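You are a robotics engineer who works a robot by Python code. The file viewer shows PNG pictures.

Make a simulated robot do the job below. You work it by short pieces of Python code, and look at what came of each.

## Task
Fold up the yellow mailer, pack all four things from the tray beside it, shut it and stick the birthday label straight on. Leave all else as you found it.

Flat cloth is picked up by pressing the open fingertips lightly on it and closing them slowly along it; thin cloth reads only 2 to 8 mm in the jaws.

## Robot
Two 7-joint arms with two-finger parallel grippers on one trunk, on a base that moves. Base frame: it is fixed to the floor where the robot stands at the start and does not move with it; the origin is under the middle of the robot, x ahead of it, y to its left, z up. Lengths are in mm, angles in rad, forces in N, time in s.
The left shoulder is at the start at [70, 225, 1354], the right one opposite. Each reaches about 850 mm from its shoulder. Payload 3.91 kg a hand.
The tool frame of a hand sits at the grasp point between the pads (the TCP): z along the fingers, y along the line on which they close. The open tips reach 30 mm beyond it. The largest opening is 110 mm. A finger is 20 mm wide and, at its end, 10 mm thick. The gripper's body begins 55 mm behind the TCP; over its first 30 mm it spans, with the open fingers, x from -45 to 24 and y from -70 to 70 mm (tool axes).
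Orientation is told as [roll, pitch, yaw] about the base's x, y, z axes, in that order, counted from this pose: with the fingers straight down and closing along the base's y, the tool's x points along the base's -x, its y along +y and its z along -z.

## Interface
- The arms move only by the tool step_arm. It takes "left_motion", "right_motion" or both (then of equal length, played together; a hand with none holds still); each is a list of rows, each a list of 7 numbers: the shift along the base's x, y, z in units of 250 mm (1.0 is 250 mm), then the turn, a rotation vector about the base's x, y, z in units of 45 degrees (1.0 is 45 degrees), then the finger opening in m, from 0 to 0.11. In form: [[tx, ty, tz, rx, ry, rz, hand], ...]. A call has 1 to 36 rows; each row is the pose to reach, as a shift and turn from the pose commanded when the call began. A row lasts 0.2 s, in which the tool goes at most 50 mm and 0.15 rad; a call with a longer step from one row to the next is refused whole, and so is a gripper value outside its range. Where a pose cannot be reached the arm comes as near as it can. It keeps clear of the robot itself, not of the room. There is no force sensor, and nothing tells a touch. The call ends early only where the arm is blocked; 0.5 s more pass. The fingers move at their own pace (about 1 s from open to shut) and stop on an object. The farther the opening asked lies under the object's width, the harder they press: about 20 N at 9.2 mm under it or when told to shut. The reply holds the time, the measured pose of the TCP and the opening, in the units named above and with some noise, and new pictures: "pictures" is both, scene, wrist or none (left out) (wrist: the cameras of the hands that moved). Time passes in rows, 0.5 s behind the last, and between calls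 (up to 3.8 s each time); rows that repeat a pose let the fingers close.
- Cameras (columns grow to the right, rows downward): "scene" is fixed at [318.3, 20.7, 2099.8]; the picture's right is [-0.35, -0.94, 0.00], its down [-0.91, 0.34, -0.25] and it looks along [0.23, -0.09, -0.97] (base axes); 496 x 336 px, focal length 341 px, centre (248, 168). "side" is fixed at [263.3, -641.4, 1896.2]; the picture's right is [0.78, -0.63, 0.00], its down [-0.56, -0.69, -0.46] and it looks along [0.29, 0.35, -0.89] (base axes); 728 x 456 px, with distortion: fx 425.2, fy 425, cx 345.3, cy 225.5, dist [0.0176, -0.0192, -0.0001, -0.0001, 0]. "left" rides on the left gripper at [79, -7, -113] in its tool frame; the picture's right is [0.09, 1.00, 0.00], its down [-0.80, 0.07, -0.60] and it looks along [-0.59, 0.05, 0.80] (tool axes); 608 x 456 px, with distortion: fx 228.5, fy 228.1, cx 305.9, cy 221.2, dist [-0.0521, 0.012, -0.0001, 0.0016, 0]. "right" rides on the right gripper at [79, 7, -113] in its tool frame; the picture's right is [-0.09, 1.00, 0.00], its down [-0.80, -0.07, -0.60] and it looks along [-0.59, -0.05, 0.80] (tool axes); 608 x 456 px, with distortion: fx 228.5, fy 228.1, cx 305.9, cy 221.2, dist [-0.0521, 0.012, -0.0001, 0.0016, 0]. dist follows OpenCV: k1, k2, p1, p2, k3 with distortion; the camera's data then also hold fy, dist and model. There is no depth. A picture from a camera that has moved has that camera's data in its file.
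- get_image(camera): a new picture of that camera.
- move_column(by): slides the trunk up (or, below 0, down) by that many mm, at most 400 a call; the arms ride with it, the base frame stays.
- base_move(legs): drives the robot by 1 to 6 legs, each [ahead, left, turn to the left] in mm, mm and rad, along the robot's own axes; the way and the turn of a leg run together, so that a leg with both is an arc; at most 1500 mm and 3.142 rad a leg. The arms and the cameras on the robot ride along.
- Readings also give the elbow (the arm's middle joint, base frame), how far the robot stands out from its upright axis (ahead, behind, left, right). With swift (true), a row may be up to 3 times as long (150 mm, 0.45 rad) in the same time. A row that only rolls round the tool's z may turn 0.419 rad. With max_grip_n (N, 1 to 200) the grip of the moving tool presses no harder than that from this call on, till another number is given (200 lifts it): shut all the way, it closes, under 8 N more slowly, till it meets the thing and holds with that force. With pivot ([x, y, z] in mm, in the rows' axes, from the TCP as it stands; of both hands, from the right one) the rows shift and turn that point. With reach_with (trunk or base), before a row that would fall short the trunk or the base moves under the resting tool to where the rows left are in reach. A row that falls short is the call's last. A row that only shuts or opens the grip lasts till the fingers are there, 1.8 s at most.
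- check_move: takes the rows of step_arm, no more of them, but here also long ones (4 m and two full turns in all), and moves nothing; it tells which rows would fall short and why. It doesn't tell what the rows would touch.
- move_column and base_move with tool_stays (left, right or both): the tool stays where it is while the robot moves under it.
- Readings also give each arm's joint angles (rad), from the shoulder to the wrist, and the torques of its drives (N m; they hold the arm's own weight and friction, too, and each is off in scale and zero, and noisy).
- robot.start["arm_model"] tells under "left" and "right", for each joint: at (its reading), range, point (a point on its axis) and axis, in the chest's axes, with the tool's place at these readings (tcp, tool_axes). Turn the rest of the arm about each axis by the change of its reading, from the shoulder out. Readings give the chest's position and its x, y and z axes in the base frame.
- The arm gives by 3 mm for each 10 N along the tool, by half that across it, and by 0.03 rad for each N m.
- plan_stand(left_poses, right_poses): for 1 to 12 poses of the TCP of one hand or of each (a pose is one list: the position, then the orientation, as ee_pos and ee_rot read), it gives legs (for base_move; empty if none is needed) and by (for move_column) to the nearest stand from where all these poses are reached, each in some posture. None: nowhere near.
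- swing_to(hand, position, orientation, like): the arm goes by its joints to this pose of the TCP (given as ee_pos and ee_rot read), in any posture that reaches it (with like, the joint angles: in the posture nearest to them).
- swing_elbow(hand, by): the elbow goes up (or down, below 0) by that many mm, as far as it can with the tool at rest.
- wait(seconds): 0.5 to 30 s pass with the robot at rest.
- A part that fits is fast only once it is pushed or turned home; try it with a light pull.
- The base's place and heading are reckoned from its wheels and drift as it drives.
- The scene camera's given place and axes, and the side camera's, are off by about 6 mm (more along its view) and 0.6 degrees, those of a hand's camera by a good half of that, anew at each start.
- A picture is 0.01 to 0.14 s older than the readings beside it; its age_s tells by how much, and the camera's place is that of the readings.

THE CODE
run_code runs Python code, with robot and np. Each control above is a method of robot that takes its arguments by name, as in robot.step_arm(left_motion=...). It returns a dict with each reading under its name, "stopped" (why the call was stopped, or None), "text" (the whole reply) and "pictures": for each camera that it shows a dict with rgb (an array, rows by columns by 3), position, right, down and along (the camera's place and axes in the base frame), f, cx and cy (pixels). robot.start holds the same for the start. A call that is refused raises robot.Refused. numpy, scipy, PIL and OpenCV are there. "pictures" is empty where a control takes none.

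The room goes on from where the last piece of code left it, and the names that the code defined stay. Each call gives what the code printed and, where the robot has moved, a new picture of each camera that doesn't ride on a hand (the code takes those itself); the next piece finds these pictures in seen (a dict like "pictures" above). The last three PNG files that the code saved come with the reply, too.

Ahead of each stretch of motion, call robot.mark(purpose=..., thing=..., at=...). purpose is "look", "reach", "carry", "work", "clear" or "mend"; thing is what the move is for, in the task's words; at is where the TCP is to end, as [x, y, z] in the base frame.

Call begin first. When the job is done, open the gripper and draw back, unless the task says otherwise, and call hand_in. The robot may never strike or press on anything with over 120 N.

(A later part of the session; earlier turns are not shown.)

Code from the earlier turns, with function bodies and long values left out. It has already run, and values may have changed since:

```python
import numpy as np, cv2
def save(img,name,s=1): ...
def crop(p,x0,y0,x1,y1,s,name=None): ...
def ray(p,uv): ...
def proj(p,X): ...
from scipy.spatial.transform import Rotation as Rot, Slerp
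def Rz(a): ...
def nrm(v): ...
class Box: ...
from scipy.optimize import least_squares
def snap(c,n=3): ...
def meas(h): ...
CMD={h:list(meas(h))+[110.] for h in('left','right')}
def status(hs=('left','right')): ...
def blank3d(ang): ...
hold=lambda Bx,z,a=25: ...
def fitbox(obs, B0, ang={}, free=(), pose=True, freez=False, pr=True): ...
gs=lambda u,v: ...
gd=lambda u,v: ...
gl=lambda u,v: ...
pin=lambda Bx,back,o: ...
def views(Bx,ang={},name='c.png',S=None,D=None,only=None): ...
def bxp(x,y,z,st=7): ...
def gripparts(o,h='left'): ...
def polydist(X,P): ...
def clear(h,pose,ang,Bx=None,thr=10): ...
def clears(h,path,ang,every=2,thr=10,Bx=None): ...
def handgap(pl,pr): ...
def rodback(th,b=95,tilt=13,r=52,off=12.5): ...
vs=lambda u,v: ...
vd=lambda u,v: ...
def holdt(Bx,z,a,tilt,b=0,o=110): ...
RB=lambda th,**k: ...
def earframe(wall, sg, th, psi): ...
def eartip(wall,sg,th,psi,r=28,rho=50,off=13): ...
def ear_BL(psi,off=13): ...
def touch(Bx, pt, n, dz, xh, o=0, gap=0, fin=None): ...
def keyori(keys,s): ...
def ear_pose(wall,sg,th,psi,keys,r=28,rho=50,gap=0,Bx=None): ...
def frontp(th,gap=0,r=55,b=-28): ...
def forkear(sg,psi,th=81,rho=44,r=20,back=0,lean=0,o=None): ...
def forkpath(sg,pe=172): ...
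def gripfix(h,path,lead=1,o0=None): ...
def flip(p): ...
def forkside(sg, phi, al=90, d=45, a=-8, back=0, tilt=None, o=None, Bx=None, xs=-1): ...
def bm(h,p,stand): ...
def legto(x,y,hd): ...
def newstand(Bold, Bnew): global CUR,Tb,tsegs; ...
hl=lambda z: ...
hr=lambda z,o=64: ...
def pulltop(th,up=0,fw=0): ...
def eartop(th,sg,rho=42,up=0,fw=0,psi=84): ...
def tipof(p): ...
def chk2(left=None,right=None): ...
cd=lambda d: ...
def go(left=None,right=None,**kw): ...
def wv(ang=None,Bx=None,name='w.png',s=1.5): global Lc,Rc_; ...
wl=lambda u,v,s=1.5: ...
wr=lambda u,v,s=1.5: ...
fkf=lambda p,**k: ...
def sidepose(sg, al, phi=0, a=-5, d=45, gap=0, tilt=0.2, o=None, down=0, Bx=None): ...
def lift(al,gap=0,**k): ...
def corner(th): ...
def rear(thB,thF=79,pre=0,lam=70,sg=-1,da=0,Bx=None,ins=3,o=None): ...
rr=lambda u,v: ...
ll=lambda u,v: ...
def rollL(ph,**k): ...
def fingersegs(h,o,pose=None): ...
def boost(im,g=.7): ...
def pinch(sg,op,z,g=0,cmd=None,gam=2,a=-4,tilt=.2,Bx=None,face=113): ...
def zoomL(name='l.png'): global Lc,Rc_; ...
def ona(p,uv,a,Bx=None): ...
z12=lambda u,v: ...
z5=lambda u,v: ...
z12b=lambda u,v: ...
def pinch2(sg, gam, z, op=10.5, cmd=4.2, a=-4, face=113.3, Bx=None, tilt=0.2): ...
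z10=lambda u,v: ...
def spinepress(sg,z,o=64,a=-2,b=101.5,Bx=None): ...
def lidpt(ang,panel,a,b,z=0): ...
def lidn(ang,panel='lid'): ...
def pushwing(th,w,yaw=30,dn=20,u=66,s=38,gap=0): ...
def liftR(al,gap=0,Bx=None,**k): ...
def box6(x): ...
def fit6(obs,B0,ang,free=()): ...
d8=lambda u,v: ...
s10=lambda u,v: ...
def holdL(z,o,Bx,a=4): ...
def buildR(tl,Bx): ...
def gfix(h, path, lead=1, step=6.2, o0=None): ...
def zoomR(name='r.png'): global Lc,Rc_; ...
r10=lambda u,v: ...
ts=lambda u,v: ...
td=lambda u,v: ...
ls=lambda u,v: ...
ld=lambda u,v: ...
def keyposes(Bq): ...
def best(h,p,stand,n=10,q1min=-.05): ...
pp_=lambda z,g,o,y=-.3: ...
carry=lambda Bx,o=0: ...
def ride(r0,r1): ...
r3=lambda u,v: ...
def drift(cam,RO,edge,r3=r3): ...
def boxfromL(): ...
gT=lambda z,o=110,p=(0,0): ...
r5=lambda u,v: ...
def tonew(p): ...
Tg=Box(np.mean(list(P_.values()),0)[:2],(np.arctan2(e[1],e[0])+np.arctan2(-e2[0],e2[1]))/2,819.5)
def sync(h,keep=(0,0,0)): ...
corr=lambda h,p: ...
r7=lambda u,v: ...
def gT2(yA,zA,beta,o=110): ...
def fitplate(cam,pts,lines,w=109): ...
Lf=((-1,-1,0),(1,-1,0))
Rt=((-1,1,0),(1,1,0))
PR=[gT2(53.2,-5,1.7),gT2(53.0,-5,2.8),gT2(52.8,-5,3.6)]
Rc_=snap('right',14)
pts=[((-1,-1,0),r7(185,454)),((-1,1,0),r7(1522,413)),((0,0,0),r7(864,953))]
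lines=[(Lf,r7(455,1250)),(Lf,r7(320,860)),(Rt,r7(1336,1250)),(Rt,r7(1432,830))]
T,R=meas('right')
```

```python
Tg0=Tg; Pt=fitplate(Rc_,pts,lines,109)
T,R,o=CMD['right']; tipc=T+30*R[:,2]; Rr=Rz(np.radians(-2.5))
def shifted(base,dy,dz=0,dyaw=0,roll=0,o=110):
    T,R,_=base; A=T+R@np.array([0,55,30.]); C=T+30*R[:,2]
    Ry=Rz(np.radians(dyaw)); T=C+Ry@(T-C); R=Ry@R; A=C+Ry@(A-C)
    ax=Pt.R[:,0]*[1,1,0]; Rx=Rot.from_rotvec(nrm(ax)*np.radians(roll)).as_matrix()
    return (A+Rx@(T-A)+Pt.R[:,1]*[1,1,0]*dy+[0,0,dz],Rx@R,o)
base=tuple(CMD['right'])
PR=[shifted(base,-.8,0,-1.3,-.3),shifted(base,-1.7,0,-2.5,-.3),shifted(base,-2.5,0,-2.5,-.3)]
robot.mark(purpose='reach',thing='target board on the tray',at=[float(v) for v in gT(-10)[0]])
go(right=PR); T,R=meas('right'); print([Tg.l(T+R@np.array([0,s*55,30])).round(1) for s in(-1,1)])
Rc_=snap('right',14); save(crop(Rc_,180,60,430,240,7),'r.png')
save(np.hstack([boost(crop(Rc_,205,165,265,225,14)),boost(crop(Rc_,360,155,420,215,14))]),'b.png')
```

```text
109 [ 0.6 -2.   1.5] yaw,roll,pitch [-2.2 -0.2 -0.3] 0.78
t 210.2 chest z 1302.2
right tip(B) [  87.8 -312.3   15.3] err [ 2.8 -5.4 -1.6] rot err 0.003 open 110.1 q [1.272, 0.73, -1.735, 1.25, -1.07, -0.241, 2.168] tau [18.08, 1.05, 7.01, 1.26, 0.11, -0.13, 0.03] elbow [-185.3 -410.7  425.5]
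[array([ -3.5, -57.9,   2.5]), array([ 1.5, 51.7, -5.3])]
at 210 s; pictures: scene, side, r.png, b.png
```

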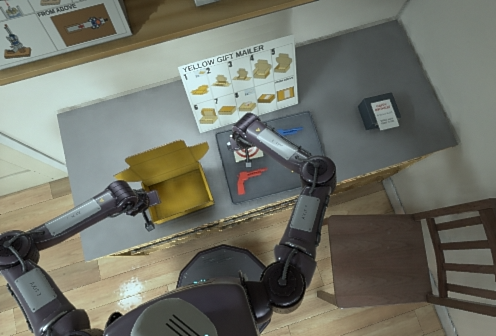

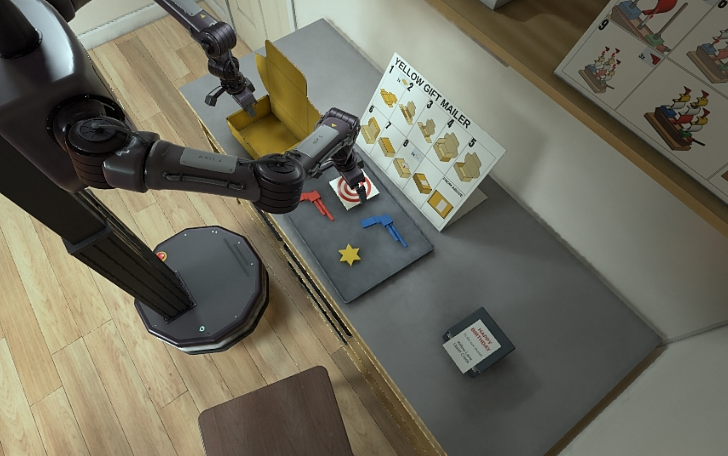

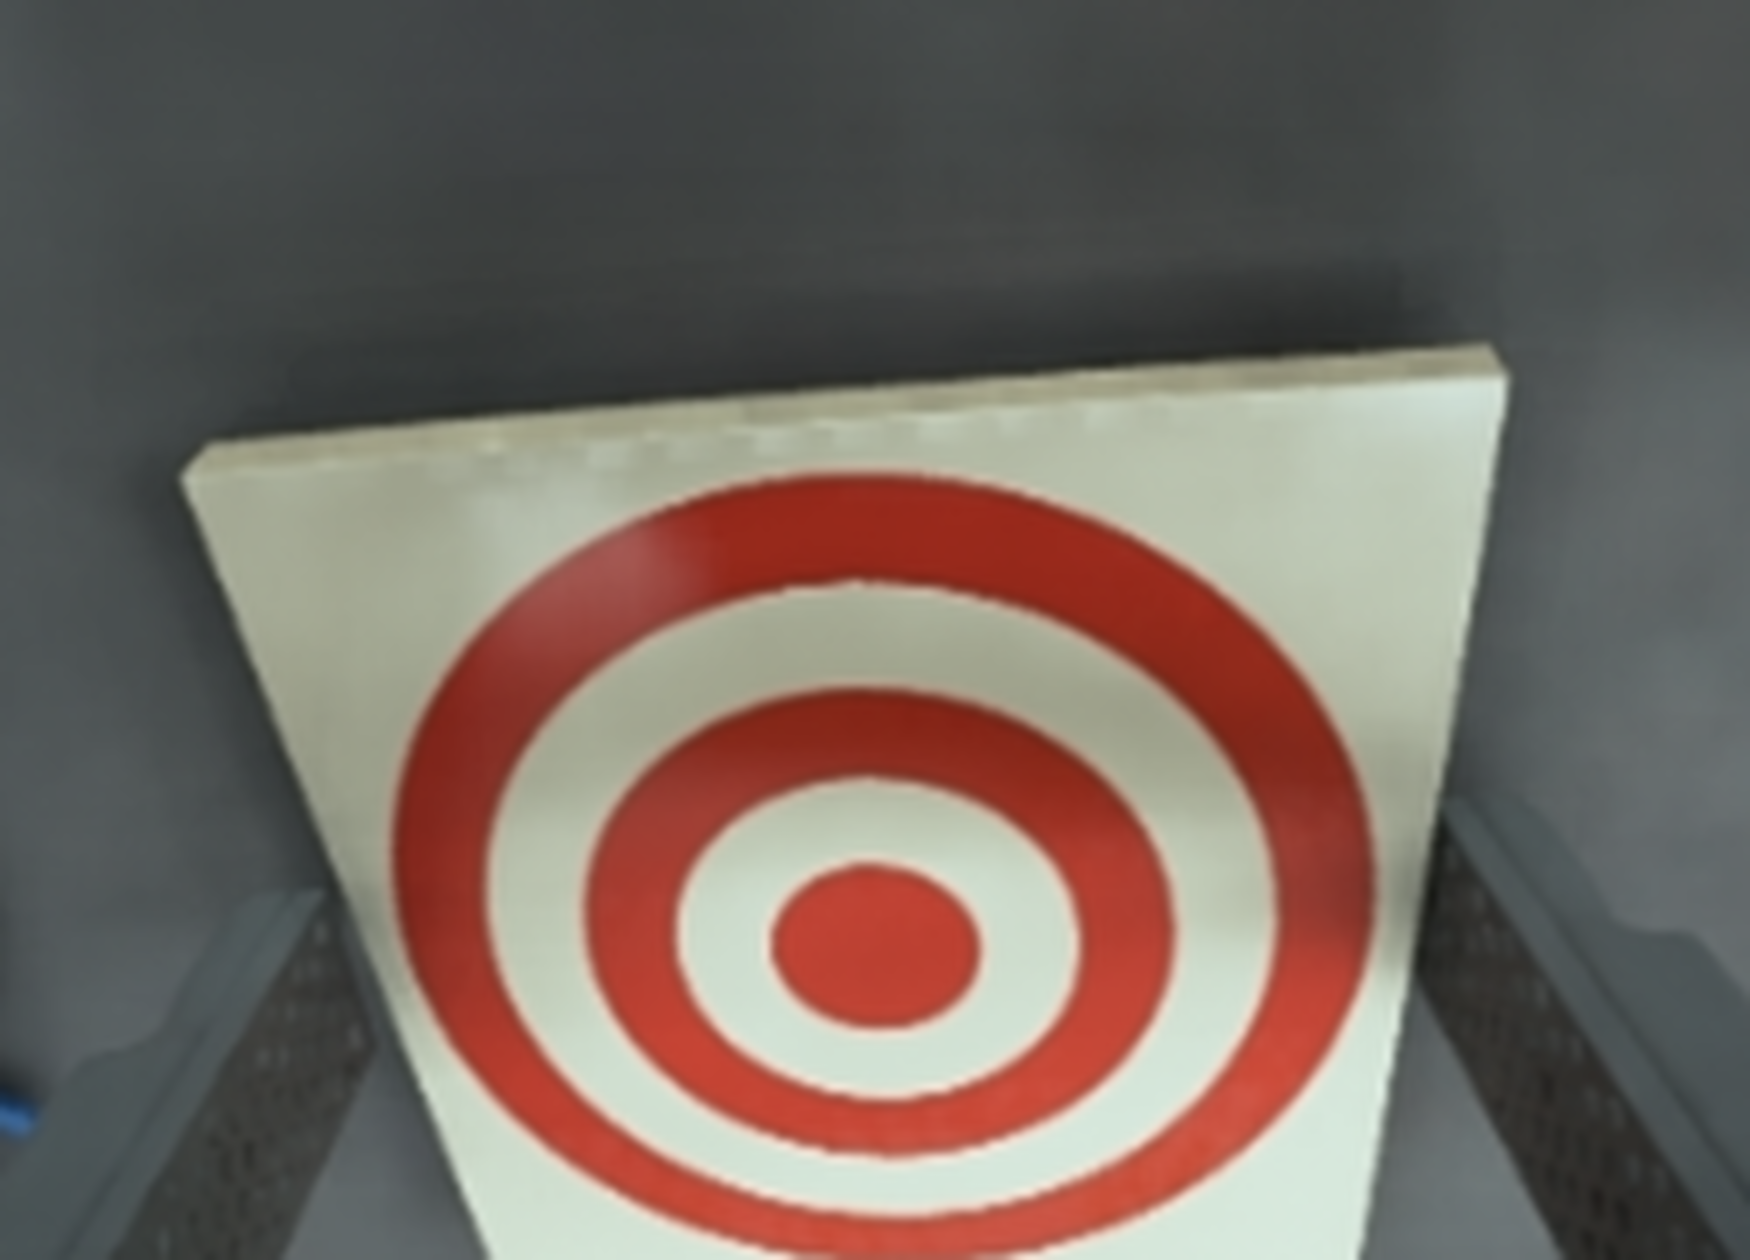

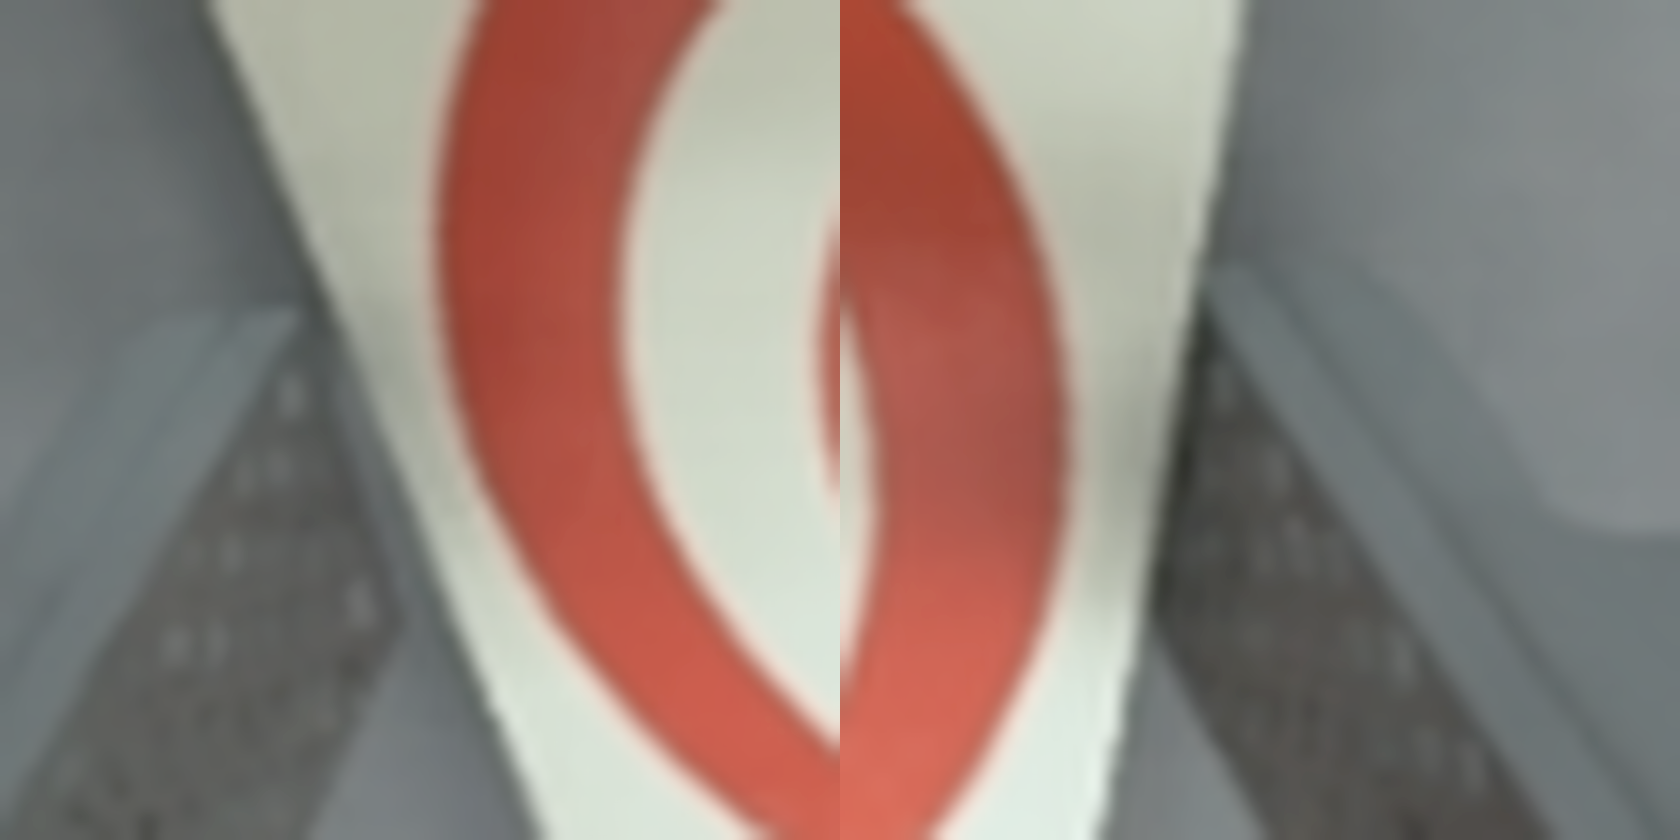

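```python
pts=[((-1,-1,0),r7(181,478)),((-1,1,0),r7(1509,377)),((0,0,0),r7(876,946))]
lines=[(Lf,r7(487,1250)),(Lf,r7(329,860)),(Rt,r7(1361,1250)),(Rt,r7(1437,830))]
T,R=meas('right')
for w in(108,109,110):
    Pt=fitplate(Rc_,pts,lines,w); print([[Pt.l(T+R@np.array([xx,s*55.2,30])).round(1) for xx in(-9,10)] for s in(-1,1)])
```

```text
108 [-0.4 -3.2  0.1] yaw,roll,pitch [-2.2 -0.1 -0.1] 0.73
[[array([  7.6, -55. ,   3.6]), array([-11.2, -55. ,   0.9])], [array([ 8.4, 55.2, -4. ]), array([-10.4,  55.1,  -6.8])]]
109 [ 0.5 -3.5 -1.1] yaw,roll,pitch [-2.2 -0.1 -0.1] 0.73
[[array([  6.7, -54.8,   4.8]), array([-12.1, -54.9,   2. ])], [array([ 7.4, 55.3, -2.8]), array([-11.3,  55.3,  -5.6])]]
110 [ 1.4 -3.8 -2.3] yaw,roll,pitch [-2.2 -0.1 -0.1] 0.73
[[array([  5.7, -54.7,   6. ]), array([-13.1, -54.7,   3.2])], [array([ 6.5, 55.5, -1.6]), array([-12.3,  55.4,  -4.4])]]
at 210 s; pictures: none, as the robot has not moved
```

```python
Pt=fitplate(Rc_,pts,lines,109); base=tuple(CMD['right'])
PR=[shifted(base,-.4,0,0,.8),shifted(base,-.7,0,0,1.6),shifted(base,-.9,0,0,2.4),shifted(base,-1.1,0,0,3.2),shifted(base,-1.2,0,0,3.9)]
robot.mark(purpose='reach',thing='target board on the tray',at=[float(v) for v in gT(-10)[0]])
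go(right=PR); T,R=meas('right'); print([Tg.l(T+R@np.array([0,s*55,30])).round(1) for s in(-1,1)])
Rc_=snap('right',14); save(crop(Rc_,180,60,430,240,7),'r.png')
save(np.hstack([boost(crop(Rc_,205,165,265,225,14)),boost(crop(Rc_,360,155,420,215,14))]),'b.png')
```

```text
109 [ 0.5 -3.5 -1.1] yaw,roll,pitch [-2.2 -0.1 -0.1] 0.73
t 211.7 chest z 1302.2
right tip(B) [  87.  -314.7   11.5] err [ 2.2 -6.4 -1.7] rot err 0.005 open 110.1 q [1.251, 0.768, -1.717, 1.257, -1.021, -0.19, 2.131] tau [16.84, 2.22, 7.34, 1.58, 0.48, 0.01, 0.06] elbow [-195.5 -418.1  424.7]
[array([ -3.9, -60.5,  -5. ]), array([ 1. , 49.4, -5.5])]
at 212 s; pictures: scene, side, r.png, b.png
```

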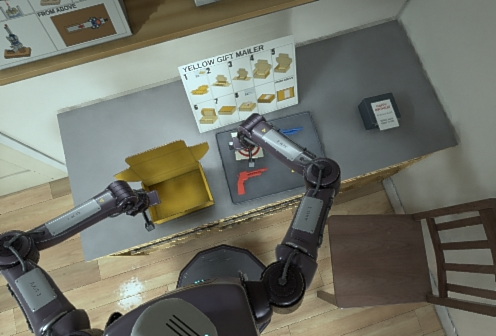

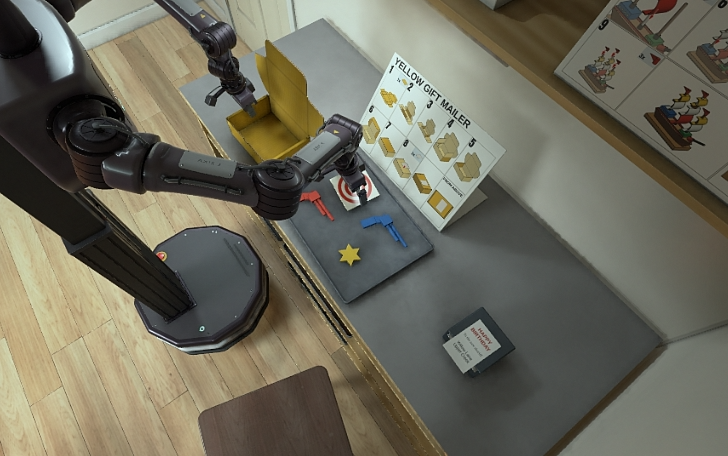

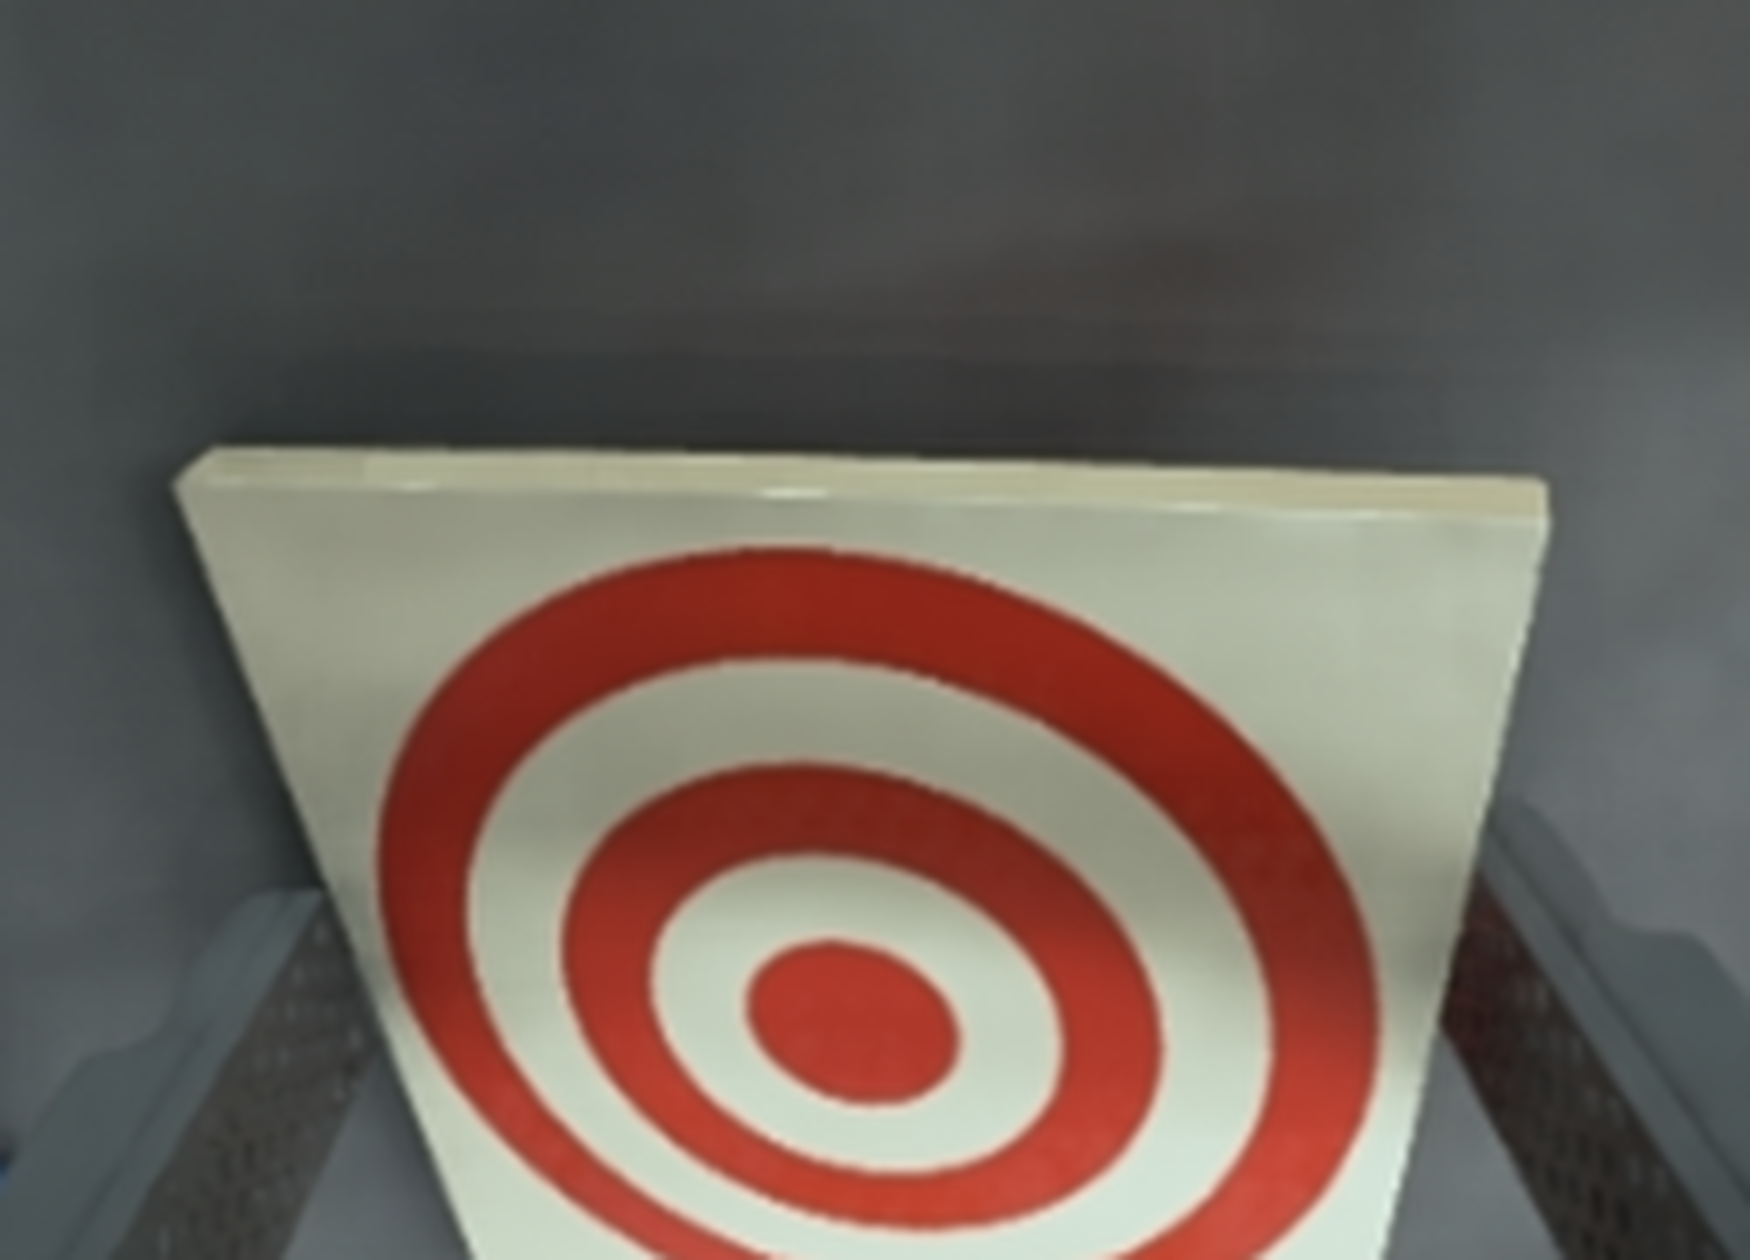

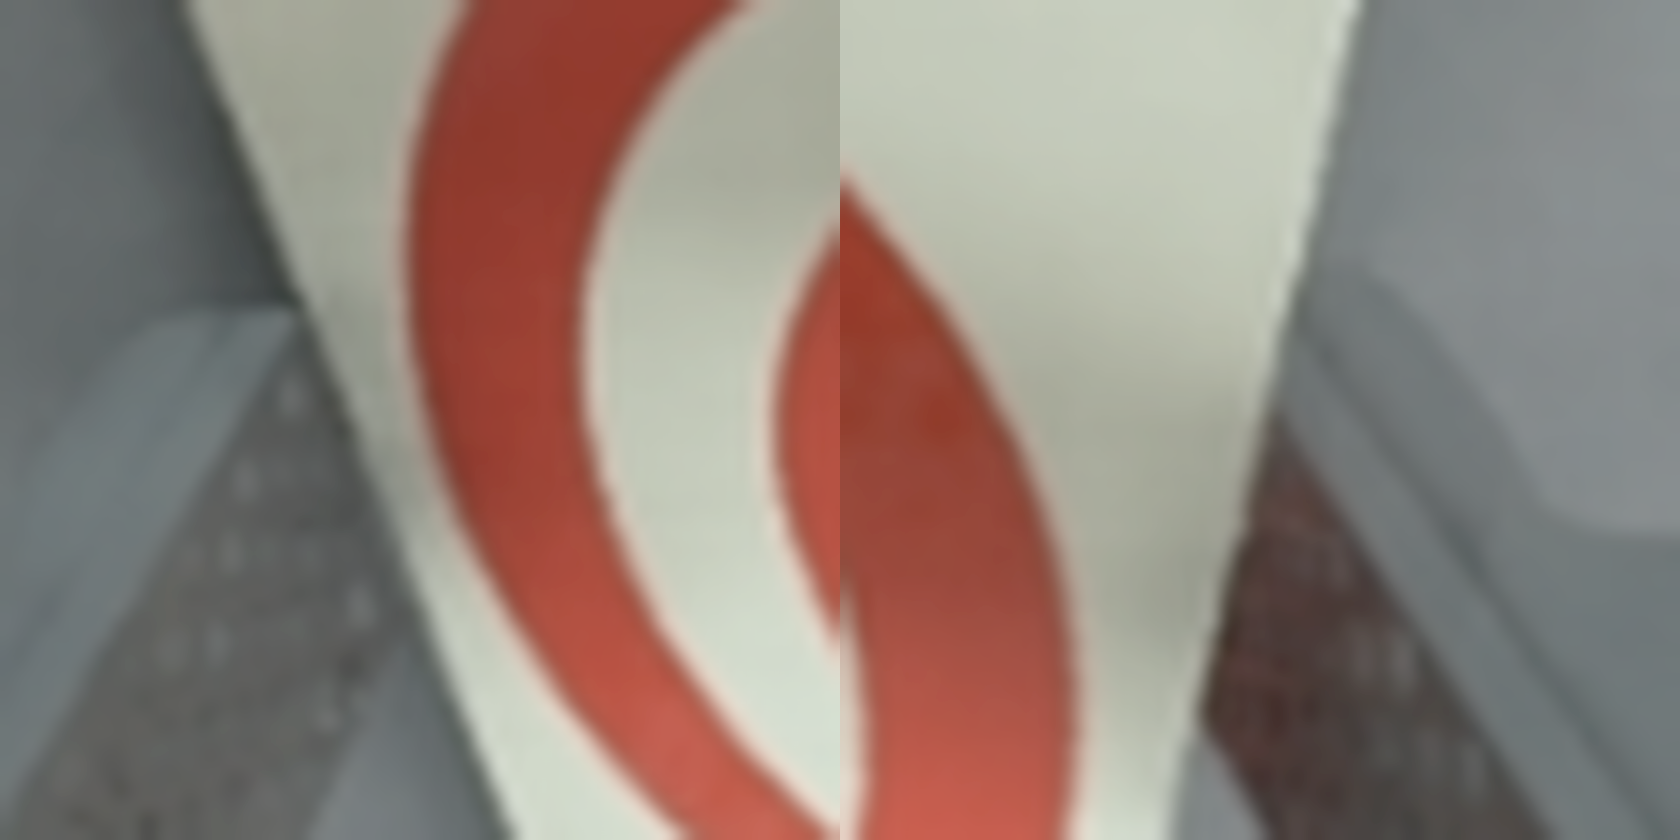

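```python
import inspect
r8=snap('right',3); s8=snap('side',3); c8=snap('scene',3)
save(boost(r8['rgb']),'a.png',2); save(s8['rgb'],'b.png',2); save(c8['rgb'],'c.png',2)
status()
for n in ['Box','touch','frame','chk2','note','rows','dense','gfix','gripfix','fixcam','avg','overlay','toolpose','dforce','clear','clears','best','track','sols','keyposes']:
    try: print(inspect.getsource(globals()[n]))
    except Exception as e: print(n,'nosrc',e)
```

```text
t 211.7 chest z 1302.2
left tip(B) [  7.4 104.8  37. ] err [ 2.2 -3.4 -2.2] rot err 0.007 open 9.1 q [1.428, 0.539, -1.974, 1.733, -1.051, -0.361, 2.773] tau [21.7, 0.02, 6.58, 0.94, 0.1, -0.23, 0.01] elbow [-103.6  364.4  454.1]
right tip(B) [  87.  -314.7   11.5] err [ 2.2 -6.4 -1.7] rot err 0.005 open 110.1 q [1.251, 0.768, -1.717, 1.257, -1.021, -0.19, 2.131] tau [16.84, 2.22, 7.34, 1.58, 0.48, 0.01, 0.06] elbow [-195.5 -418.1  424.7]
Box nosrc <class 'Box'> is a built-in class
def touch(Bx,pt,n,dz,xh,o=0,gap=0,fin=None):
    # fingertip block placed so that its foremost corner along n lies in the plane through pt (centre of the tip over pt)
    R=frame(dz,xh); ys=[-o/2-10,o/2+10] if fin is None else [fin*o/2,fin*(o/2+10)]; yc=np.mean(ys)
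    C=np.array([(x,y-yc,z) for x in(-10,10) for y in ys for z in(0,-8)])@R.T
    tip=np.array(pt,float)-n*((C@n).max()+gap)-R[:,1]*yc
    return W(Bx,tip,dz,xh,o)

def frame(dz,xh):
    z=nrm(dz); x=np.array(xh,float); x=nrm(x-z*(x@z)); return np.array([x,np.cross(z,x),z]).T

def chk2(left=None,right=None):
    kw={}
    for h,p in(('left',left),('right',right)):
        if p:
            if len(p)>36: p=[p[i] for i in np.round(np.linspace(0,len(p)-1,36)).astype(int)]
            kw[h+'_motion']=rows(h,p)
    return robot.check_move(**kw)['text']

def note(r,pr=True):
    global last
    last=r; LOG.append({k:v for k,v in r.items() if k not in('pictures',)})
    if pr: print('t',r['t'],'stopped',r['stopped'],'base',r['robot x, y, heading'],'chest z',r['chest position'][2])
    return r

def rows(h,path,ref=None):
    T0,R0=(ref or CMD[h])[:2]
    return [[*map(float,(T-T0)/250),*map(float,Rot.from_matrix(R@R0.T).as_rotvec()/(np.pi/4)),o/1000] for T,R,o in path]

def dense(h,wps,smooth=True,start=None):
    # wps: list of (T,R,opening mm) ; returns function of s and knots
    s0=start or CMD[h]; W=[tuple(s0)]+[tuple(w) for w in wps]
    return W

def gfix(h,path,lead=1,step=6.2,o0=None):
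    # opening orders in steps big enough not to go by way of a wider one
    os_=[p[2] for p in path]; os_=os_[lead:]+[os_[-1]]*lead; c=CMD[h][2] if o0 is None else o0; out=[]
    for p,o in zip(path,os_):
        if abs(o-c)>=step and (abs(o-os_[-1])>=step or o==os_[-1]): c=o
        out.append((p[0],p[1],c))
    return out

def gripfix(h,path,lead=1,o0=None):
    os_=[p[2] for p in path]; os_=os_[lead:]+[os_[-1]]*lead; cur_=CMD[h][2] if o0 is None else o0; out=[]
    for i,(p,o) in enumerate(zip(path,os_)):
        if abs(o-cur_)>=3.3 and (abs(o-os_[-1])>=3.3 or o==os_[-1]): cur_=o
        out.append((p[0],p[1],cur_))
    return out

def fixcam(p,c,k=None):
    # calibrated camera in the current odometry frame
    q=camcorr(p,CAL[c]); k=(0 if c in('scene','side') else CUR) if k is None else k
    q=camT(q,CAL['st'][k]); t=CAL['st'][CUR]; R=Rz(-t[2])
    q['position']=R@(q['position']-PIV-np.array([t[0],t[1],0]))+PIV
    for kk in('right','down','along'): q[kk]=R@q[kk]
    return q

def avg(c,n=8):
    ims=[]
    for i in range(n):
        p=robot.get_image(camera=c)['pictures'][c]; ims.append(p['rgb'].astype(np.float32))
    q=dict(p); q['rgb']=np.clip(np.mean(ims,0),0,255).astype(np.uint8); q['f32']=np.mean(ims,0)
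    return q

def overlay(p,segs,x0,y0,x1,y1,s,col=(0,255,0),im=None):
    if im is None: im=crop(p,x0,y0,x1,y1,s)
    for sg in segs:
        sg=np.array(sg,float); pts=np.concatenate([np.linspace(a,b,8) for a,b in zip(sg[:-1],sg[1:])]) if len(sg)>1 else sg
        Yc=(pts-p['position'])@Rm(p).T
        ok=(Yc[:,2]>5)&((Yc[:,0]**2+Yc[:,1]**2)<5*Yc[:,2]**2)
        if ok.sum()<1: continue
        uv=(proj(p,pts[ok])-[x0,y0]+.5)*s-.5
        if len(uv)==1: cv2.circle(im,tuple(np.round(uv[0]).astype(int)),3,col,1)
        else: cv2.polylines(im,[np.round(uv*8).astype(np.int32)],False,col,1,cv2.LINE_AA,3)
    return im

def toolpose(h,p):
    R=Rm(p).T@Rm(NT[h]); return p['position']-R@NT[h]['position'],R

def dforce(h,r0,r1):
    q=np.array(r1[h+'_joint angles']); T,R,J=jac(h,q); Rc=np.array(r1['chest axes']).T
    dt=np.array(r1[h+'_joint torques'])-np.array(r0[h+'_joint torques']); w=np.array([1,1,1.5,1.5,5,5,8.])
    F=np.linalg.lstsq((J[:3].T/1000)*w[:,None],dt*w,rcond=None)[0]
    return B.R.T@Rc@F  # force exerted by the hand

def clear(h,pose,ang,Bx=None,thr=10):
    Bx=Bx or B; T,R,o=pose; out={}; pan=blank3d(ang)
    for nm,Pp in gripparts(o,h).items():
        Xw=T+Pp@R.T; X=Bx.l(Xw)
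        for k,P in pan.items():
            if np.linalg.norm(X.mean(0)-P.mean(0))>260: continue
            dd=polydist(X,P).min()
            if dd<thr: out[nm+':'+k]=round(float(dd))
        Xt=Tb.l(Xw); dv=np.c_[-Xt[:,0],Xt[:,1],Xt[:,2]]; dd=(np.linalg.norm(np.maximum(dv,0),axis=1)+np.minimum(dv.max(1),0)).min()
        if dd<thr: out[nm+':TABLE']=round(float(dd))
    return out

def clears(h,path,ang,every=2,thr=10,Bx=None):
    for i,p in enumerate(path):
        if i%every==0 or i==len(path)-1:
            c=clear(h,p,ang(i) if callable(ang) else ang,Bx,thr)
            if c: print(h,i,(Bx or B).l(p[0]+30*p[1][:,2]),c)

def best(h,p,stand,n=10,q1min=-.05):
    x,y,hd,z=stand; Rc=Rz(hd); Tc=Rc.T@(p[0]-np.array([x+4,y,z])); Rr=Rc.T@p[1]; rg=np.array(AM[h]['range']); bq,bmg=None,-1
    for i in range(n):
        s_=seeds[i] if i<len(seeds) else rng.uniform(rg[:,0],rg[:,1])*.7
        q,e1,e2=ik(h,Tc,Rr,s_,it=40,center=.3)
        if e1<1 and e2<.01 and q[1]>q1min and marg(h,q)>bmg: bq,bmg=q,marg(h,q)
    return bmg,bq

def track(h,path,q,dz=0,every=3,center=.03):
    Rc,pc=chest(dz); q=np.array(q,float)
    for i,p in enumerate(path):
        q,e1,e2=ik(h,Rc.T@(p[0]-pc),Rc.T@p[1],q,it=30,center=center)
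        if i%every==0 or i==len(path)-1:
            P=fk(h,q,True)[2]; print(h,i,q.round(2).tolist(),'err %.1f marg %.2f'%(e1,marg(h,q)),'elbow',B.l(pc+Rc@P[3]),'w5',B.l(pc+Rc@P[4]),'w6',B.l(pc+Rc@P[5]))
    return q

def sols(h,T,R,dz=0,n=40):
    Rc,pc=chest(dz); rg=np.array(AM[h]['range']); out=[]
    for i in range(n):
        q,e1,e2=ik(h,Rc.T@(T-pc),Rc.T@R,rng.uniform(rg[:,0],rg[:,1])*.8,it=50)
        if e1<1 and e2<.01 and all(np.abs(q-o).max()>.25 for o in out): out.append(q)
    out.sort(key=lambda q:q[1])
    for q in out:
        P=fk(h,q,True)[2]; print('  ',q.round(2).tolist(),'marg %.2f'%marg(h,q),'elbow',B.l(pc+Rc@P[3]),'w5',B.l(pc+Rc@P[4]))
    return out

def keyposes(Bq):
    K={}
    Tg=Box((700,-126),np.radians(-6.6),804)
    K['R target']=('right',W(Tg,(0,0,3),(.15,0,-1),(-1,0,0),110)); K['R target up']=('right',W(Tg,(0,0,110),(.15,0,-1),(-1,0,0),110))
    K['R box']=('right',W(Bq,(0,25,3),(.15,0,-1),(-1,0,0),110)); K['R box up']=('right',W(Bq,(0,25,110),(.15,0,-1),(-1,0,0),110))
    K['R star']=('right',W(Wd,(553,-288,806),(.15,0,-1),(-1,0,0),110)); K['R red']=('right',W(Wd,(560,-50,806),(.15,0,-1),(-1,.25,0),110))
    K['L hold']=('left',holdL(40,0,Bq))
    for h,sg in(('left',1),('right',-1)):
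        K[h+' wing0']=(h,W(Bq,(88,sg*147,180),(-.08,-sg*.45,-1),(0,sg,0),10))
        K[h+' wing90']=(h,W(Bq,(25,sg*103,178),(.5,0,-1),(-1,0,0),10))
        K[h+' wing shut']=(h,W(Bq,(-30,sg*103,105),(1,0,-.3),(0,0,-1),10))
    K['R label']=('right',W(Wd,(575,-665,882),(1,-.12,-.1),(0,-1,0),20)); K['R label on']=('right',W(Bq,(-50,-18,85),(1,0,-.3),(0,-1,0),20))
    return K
at 212 s; pictures: a.png, b.png, c.png
```

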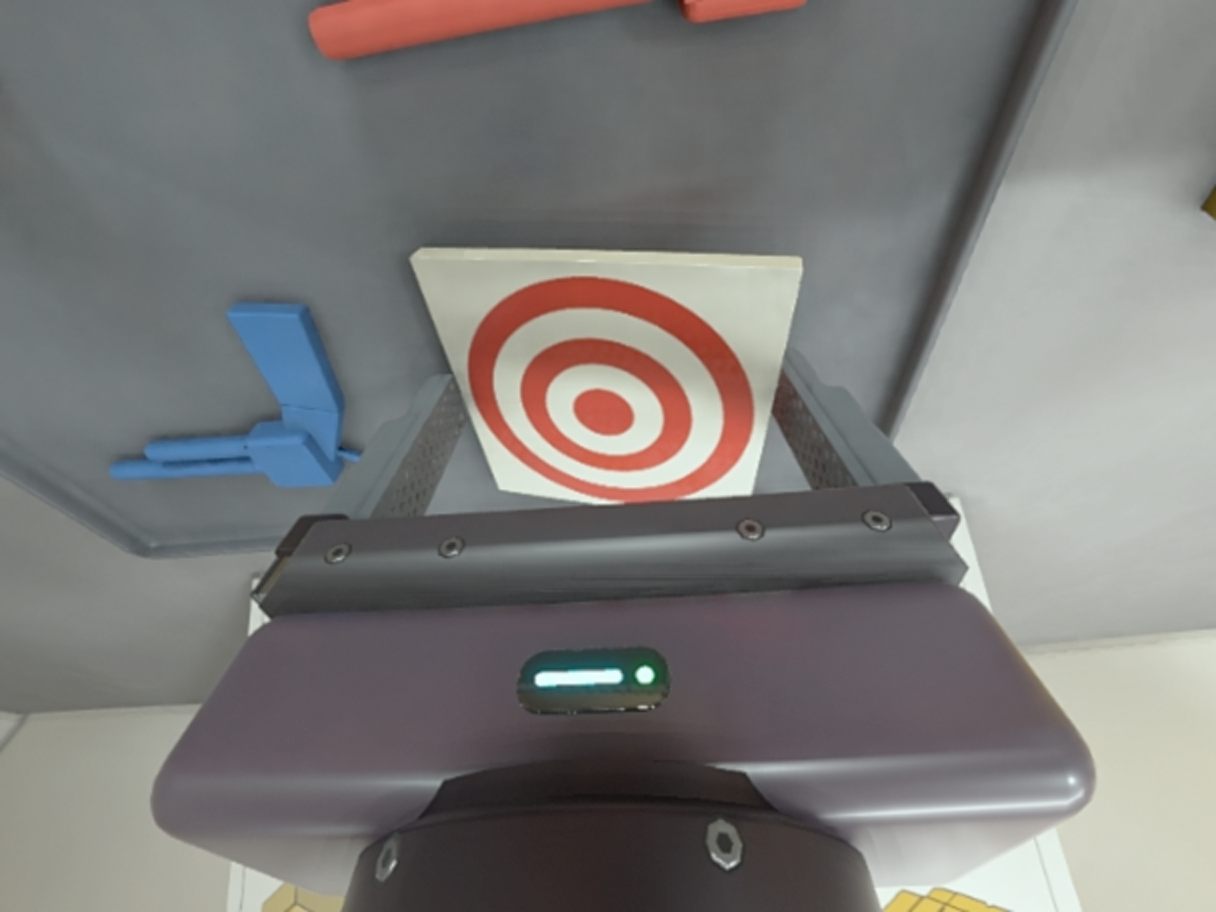

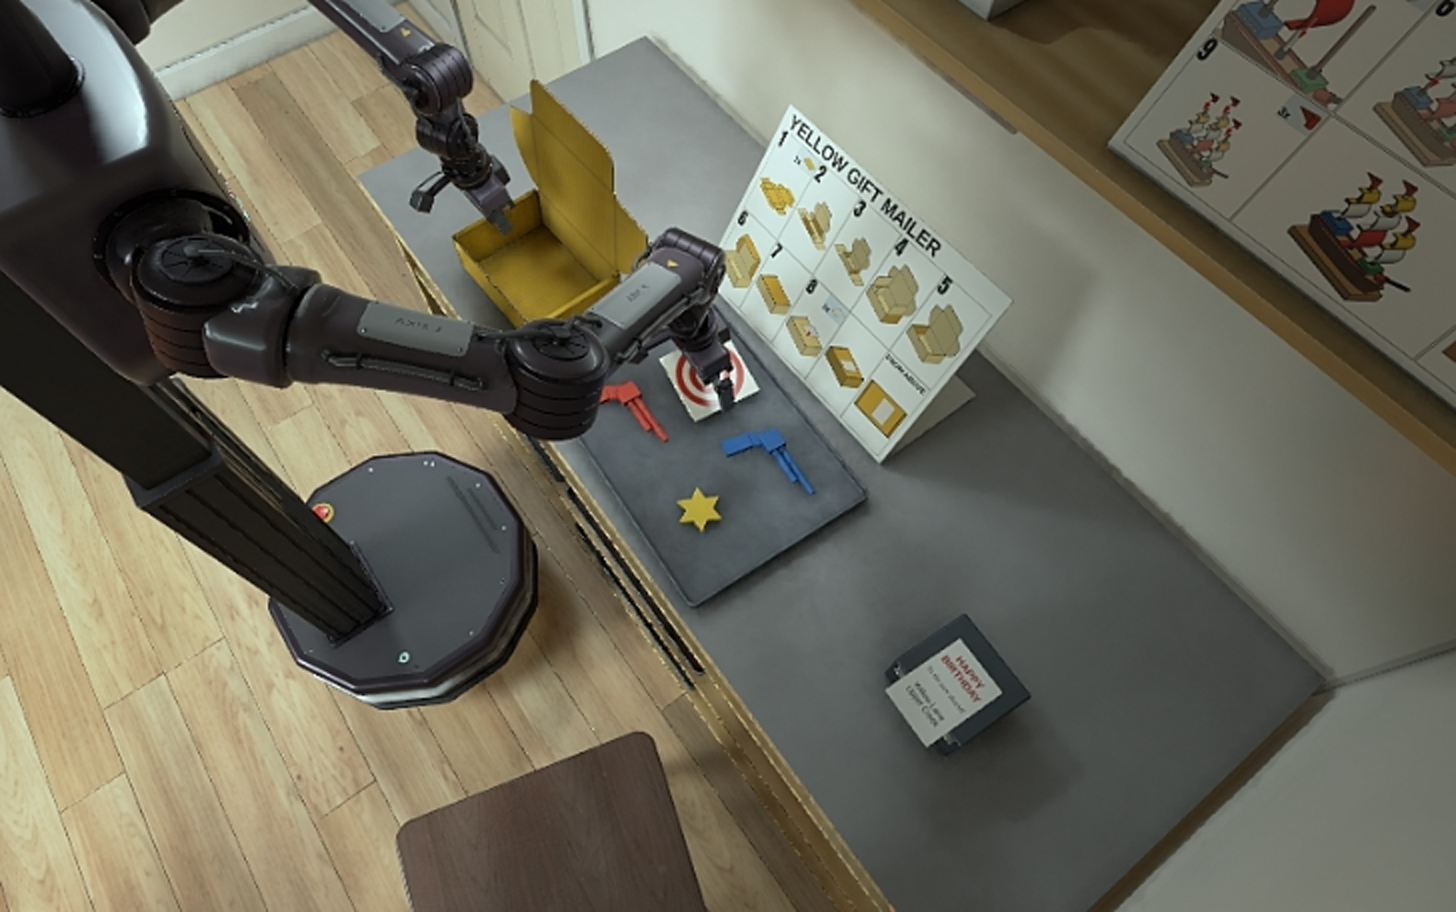

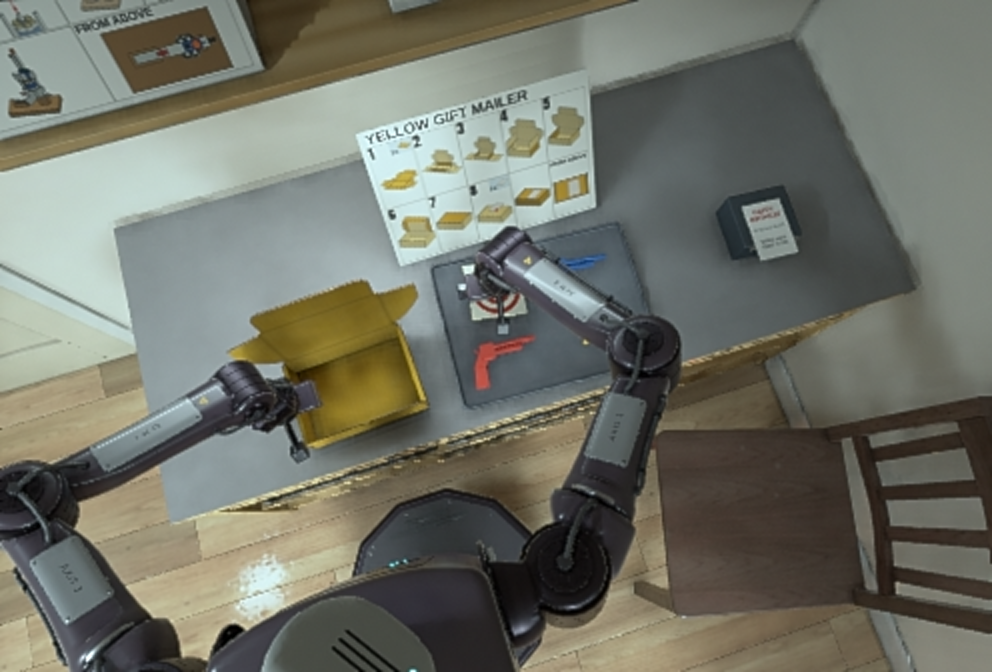

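```python
r8=snap('right',8)
a=crop(boost(r8['rgb']),195,110,275,255,9); b=crop(boost(r8['rgb']),350,110,430,255,9)
save(np.hstack([a,b]),'a.png')
save(crop(boost(r8['rgb'],.5),195,95,415,145,7),'b.png')
save(crop(s8,315,150,395,225,12),'c.png')
print(Pt.c,Pt.R.round(3)); print(Tg.c,Tg.yaw)
print(Lf,Rt)
T,R=meas('right'); print(T,R.round(3))
```

```text
[ 703.  -125.9  818.4] [[ 1.   0.1 -0. ]
 [-0.1  1.   0. ]
 [ 0.  -0.   1. ]]
[ 702.5 -122.4  819.5] -0.10066653447026522
((-1, -1, 0), (1, -1, 0)) ((-1, 1, 0), (1, 1, 0))
[ 696.1 -127.   843.9] [[-1.   0.1  0.1]
 [ 0.1  1.  -0. ]
 [-0.1 -0.  -1. ]]
at 212 s; pictures: a.png, b.png, c.png
```

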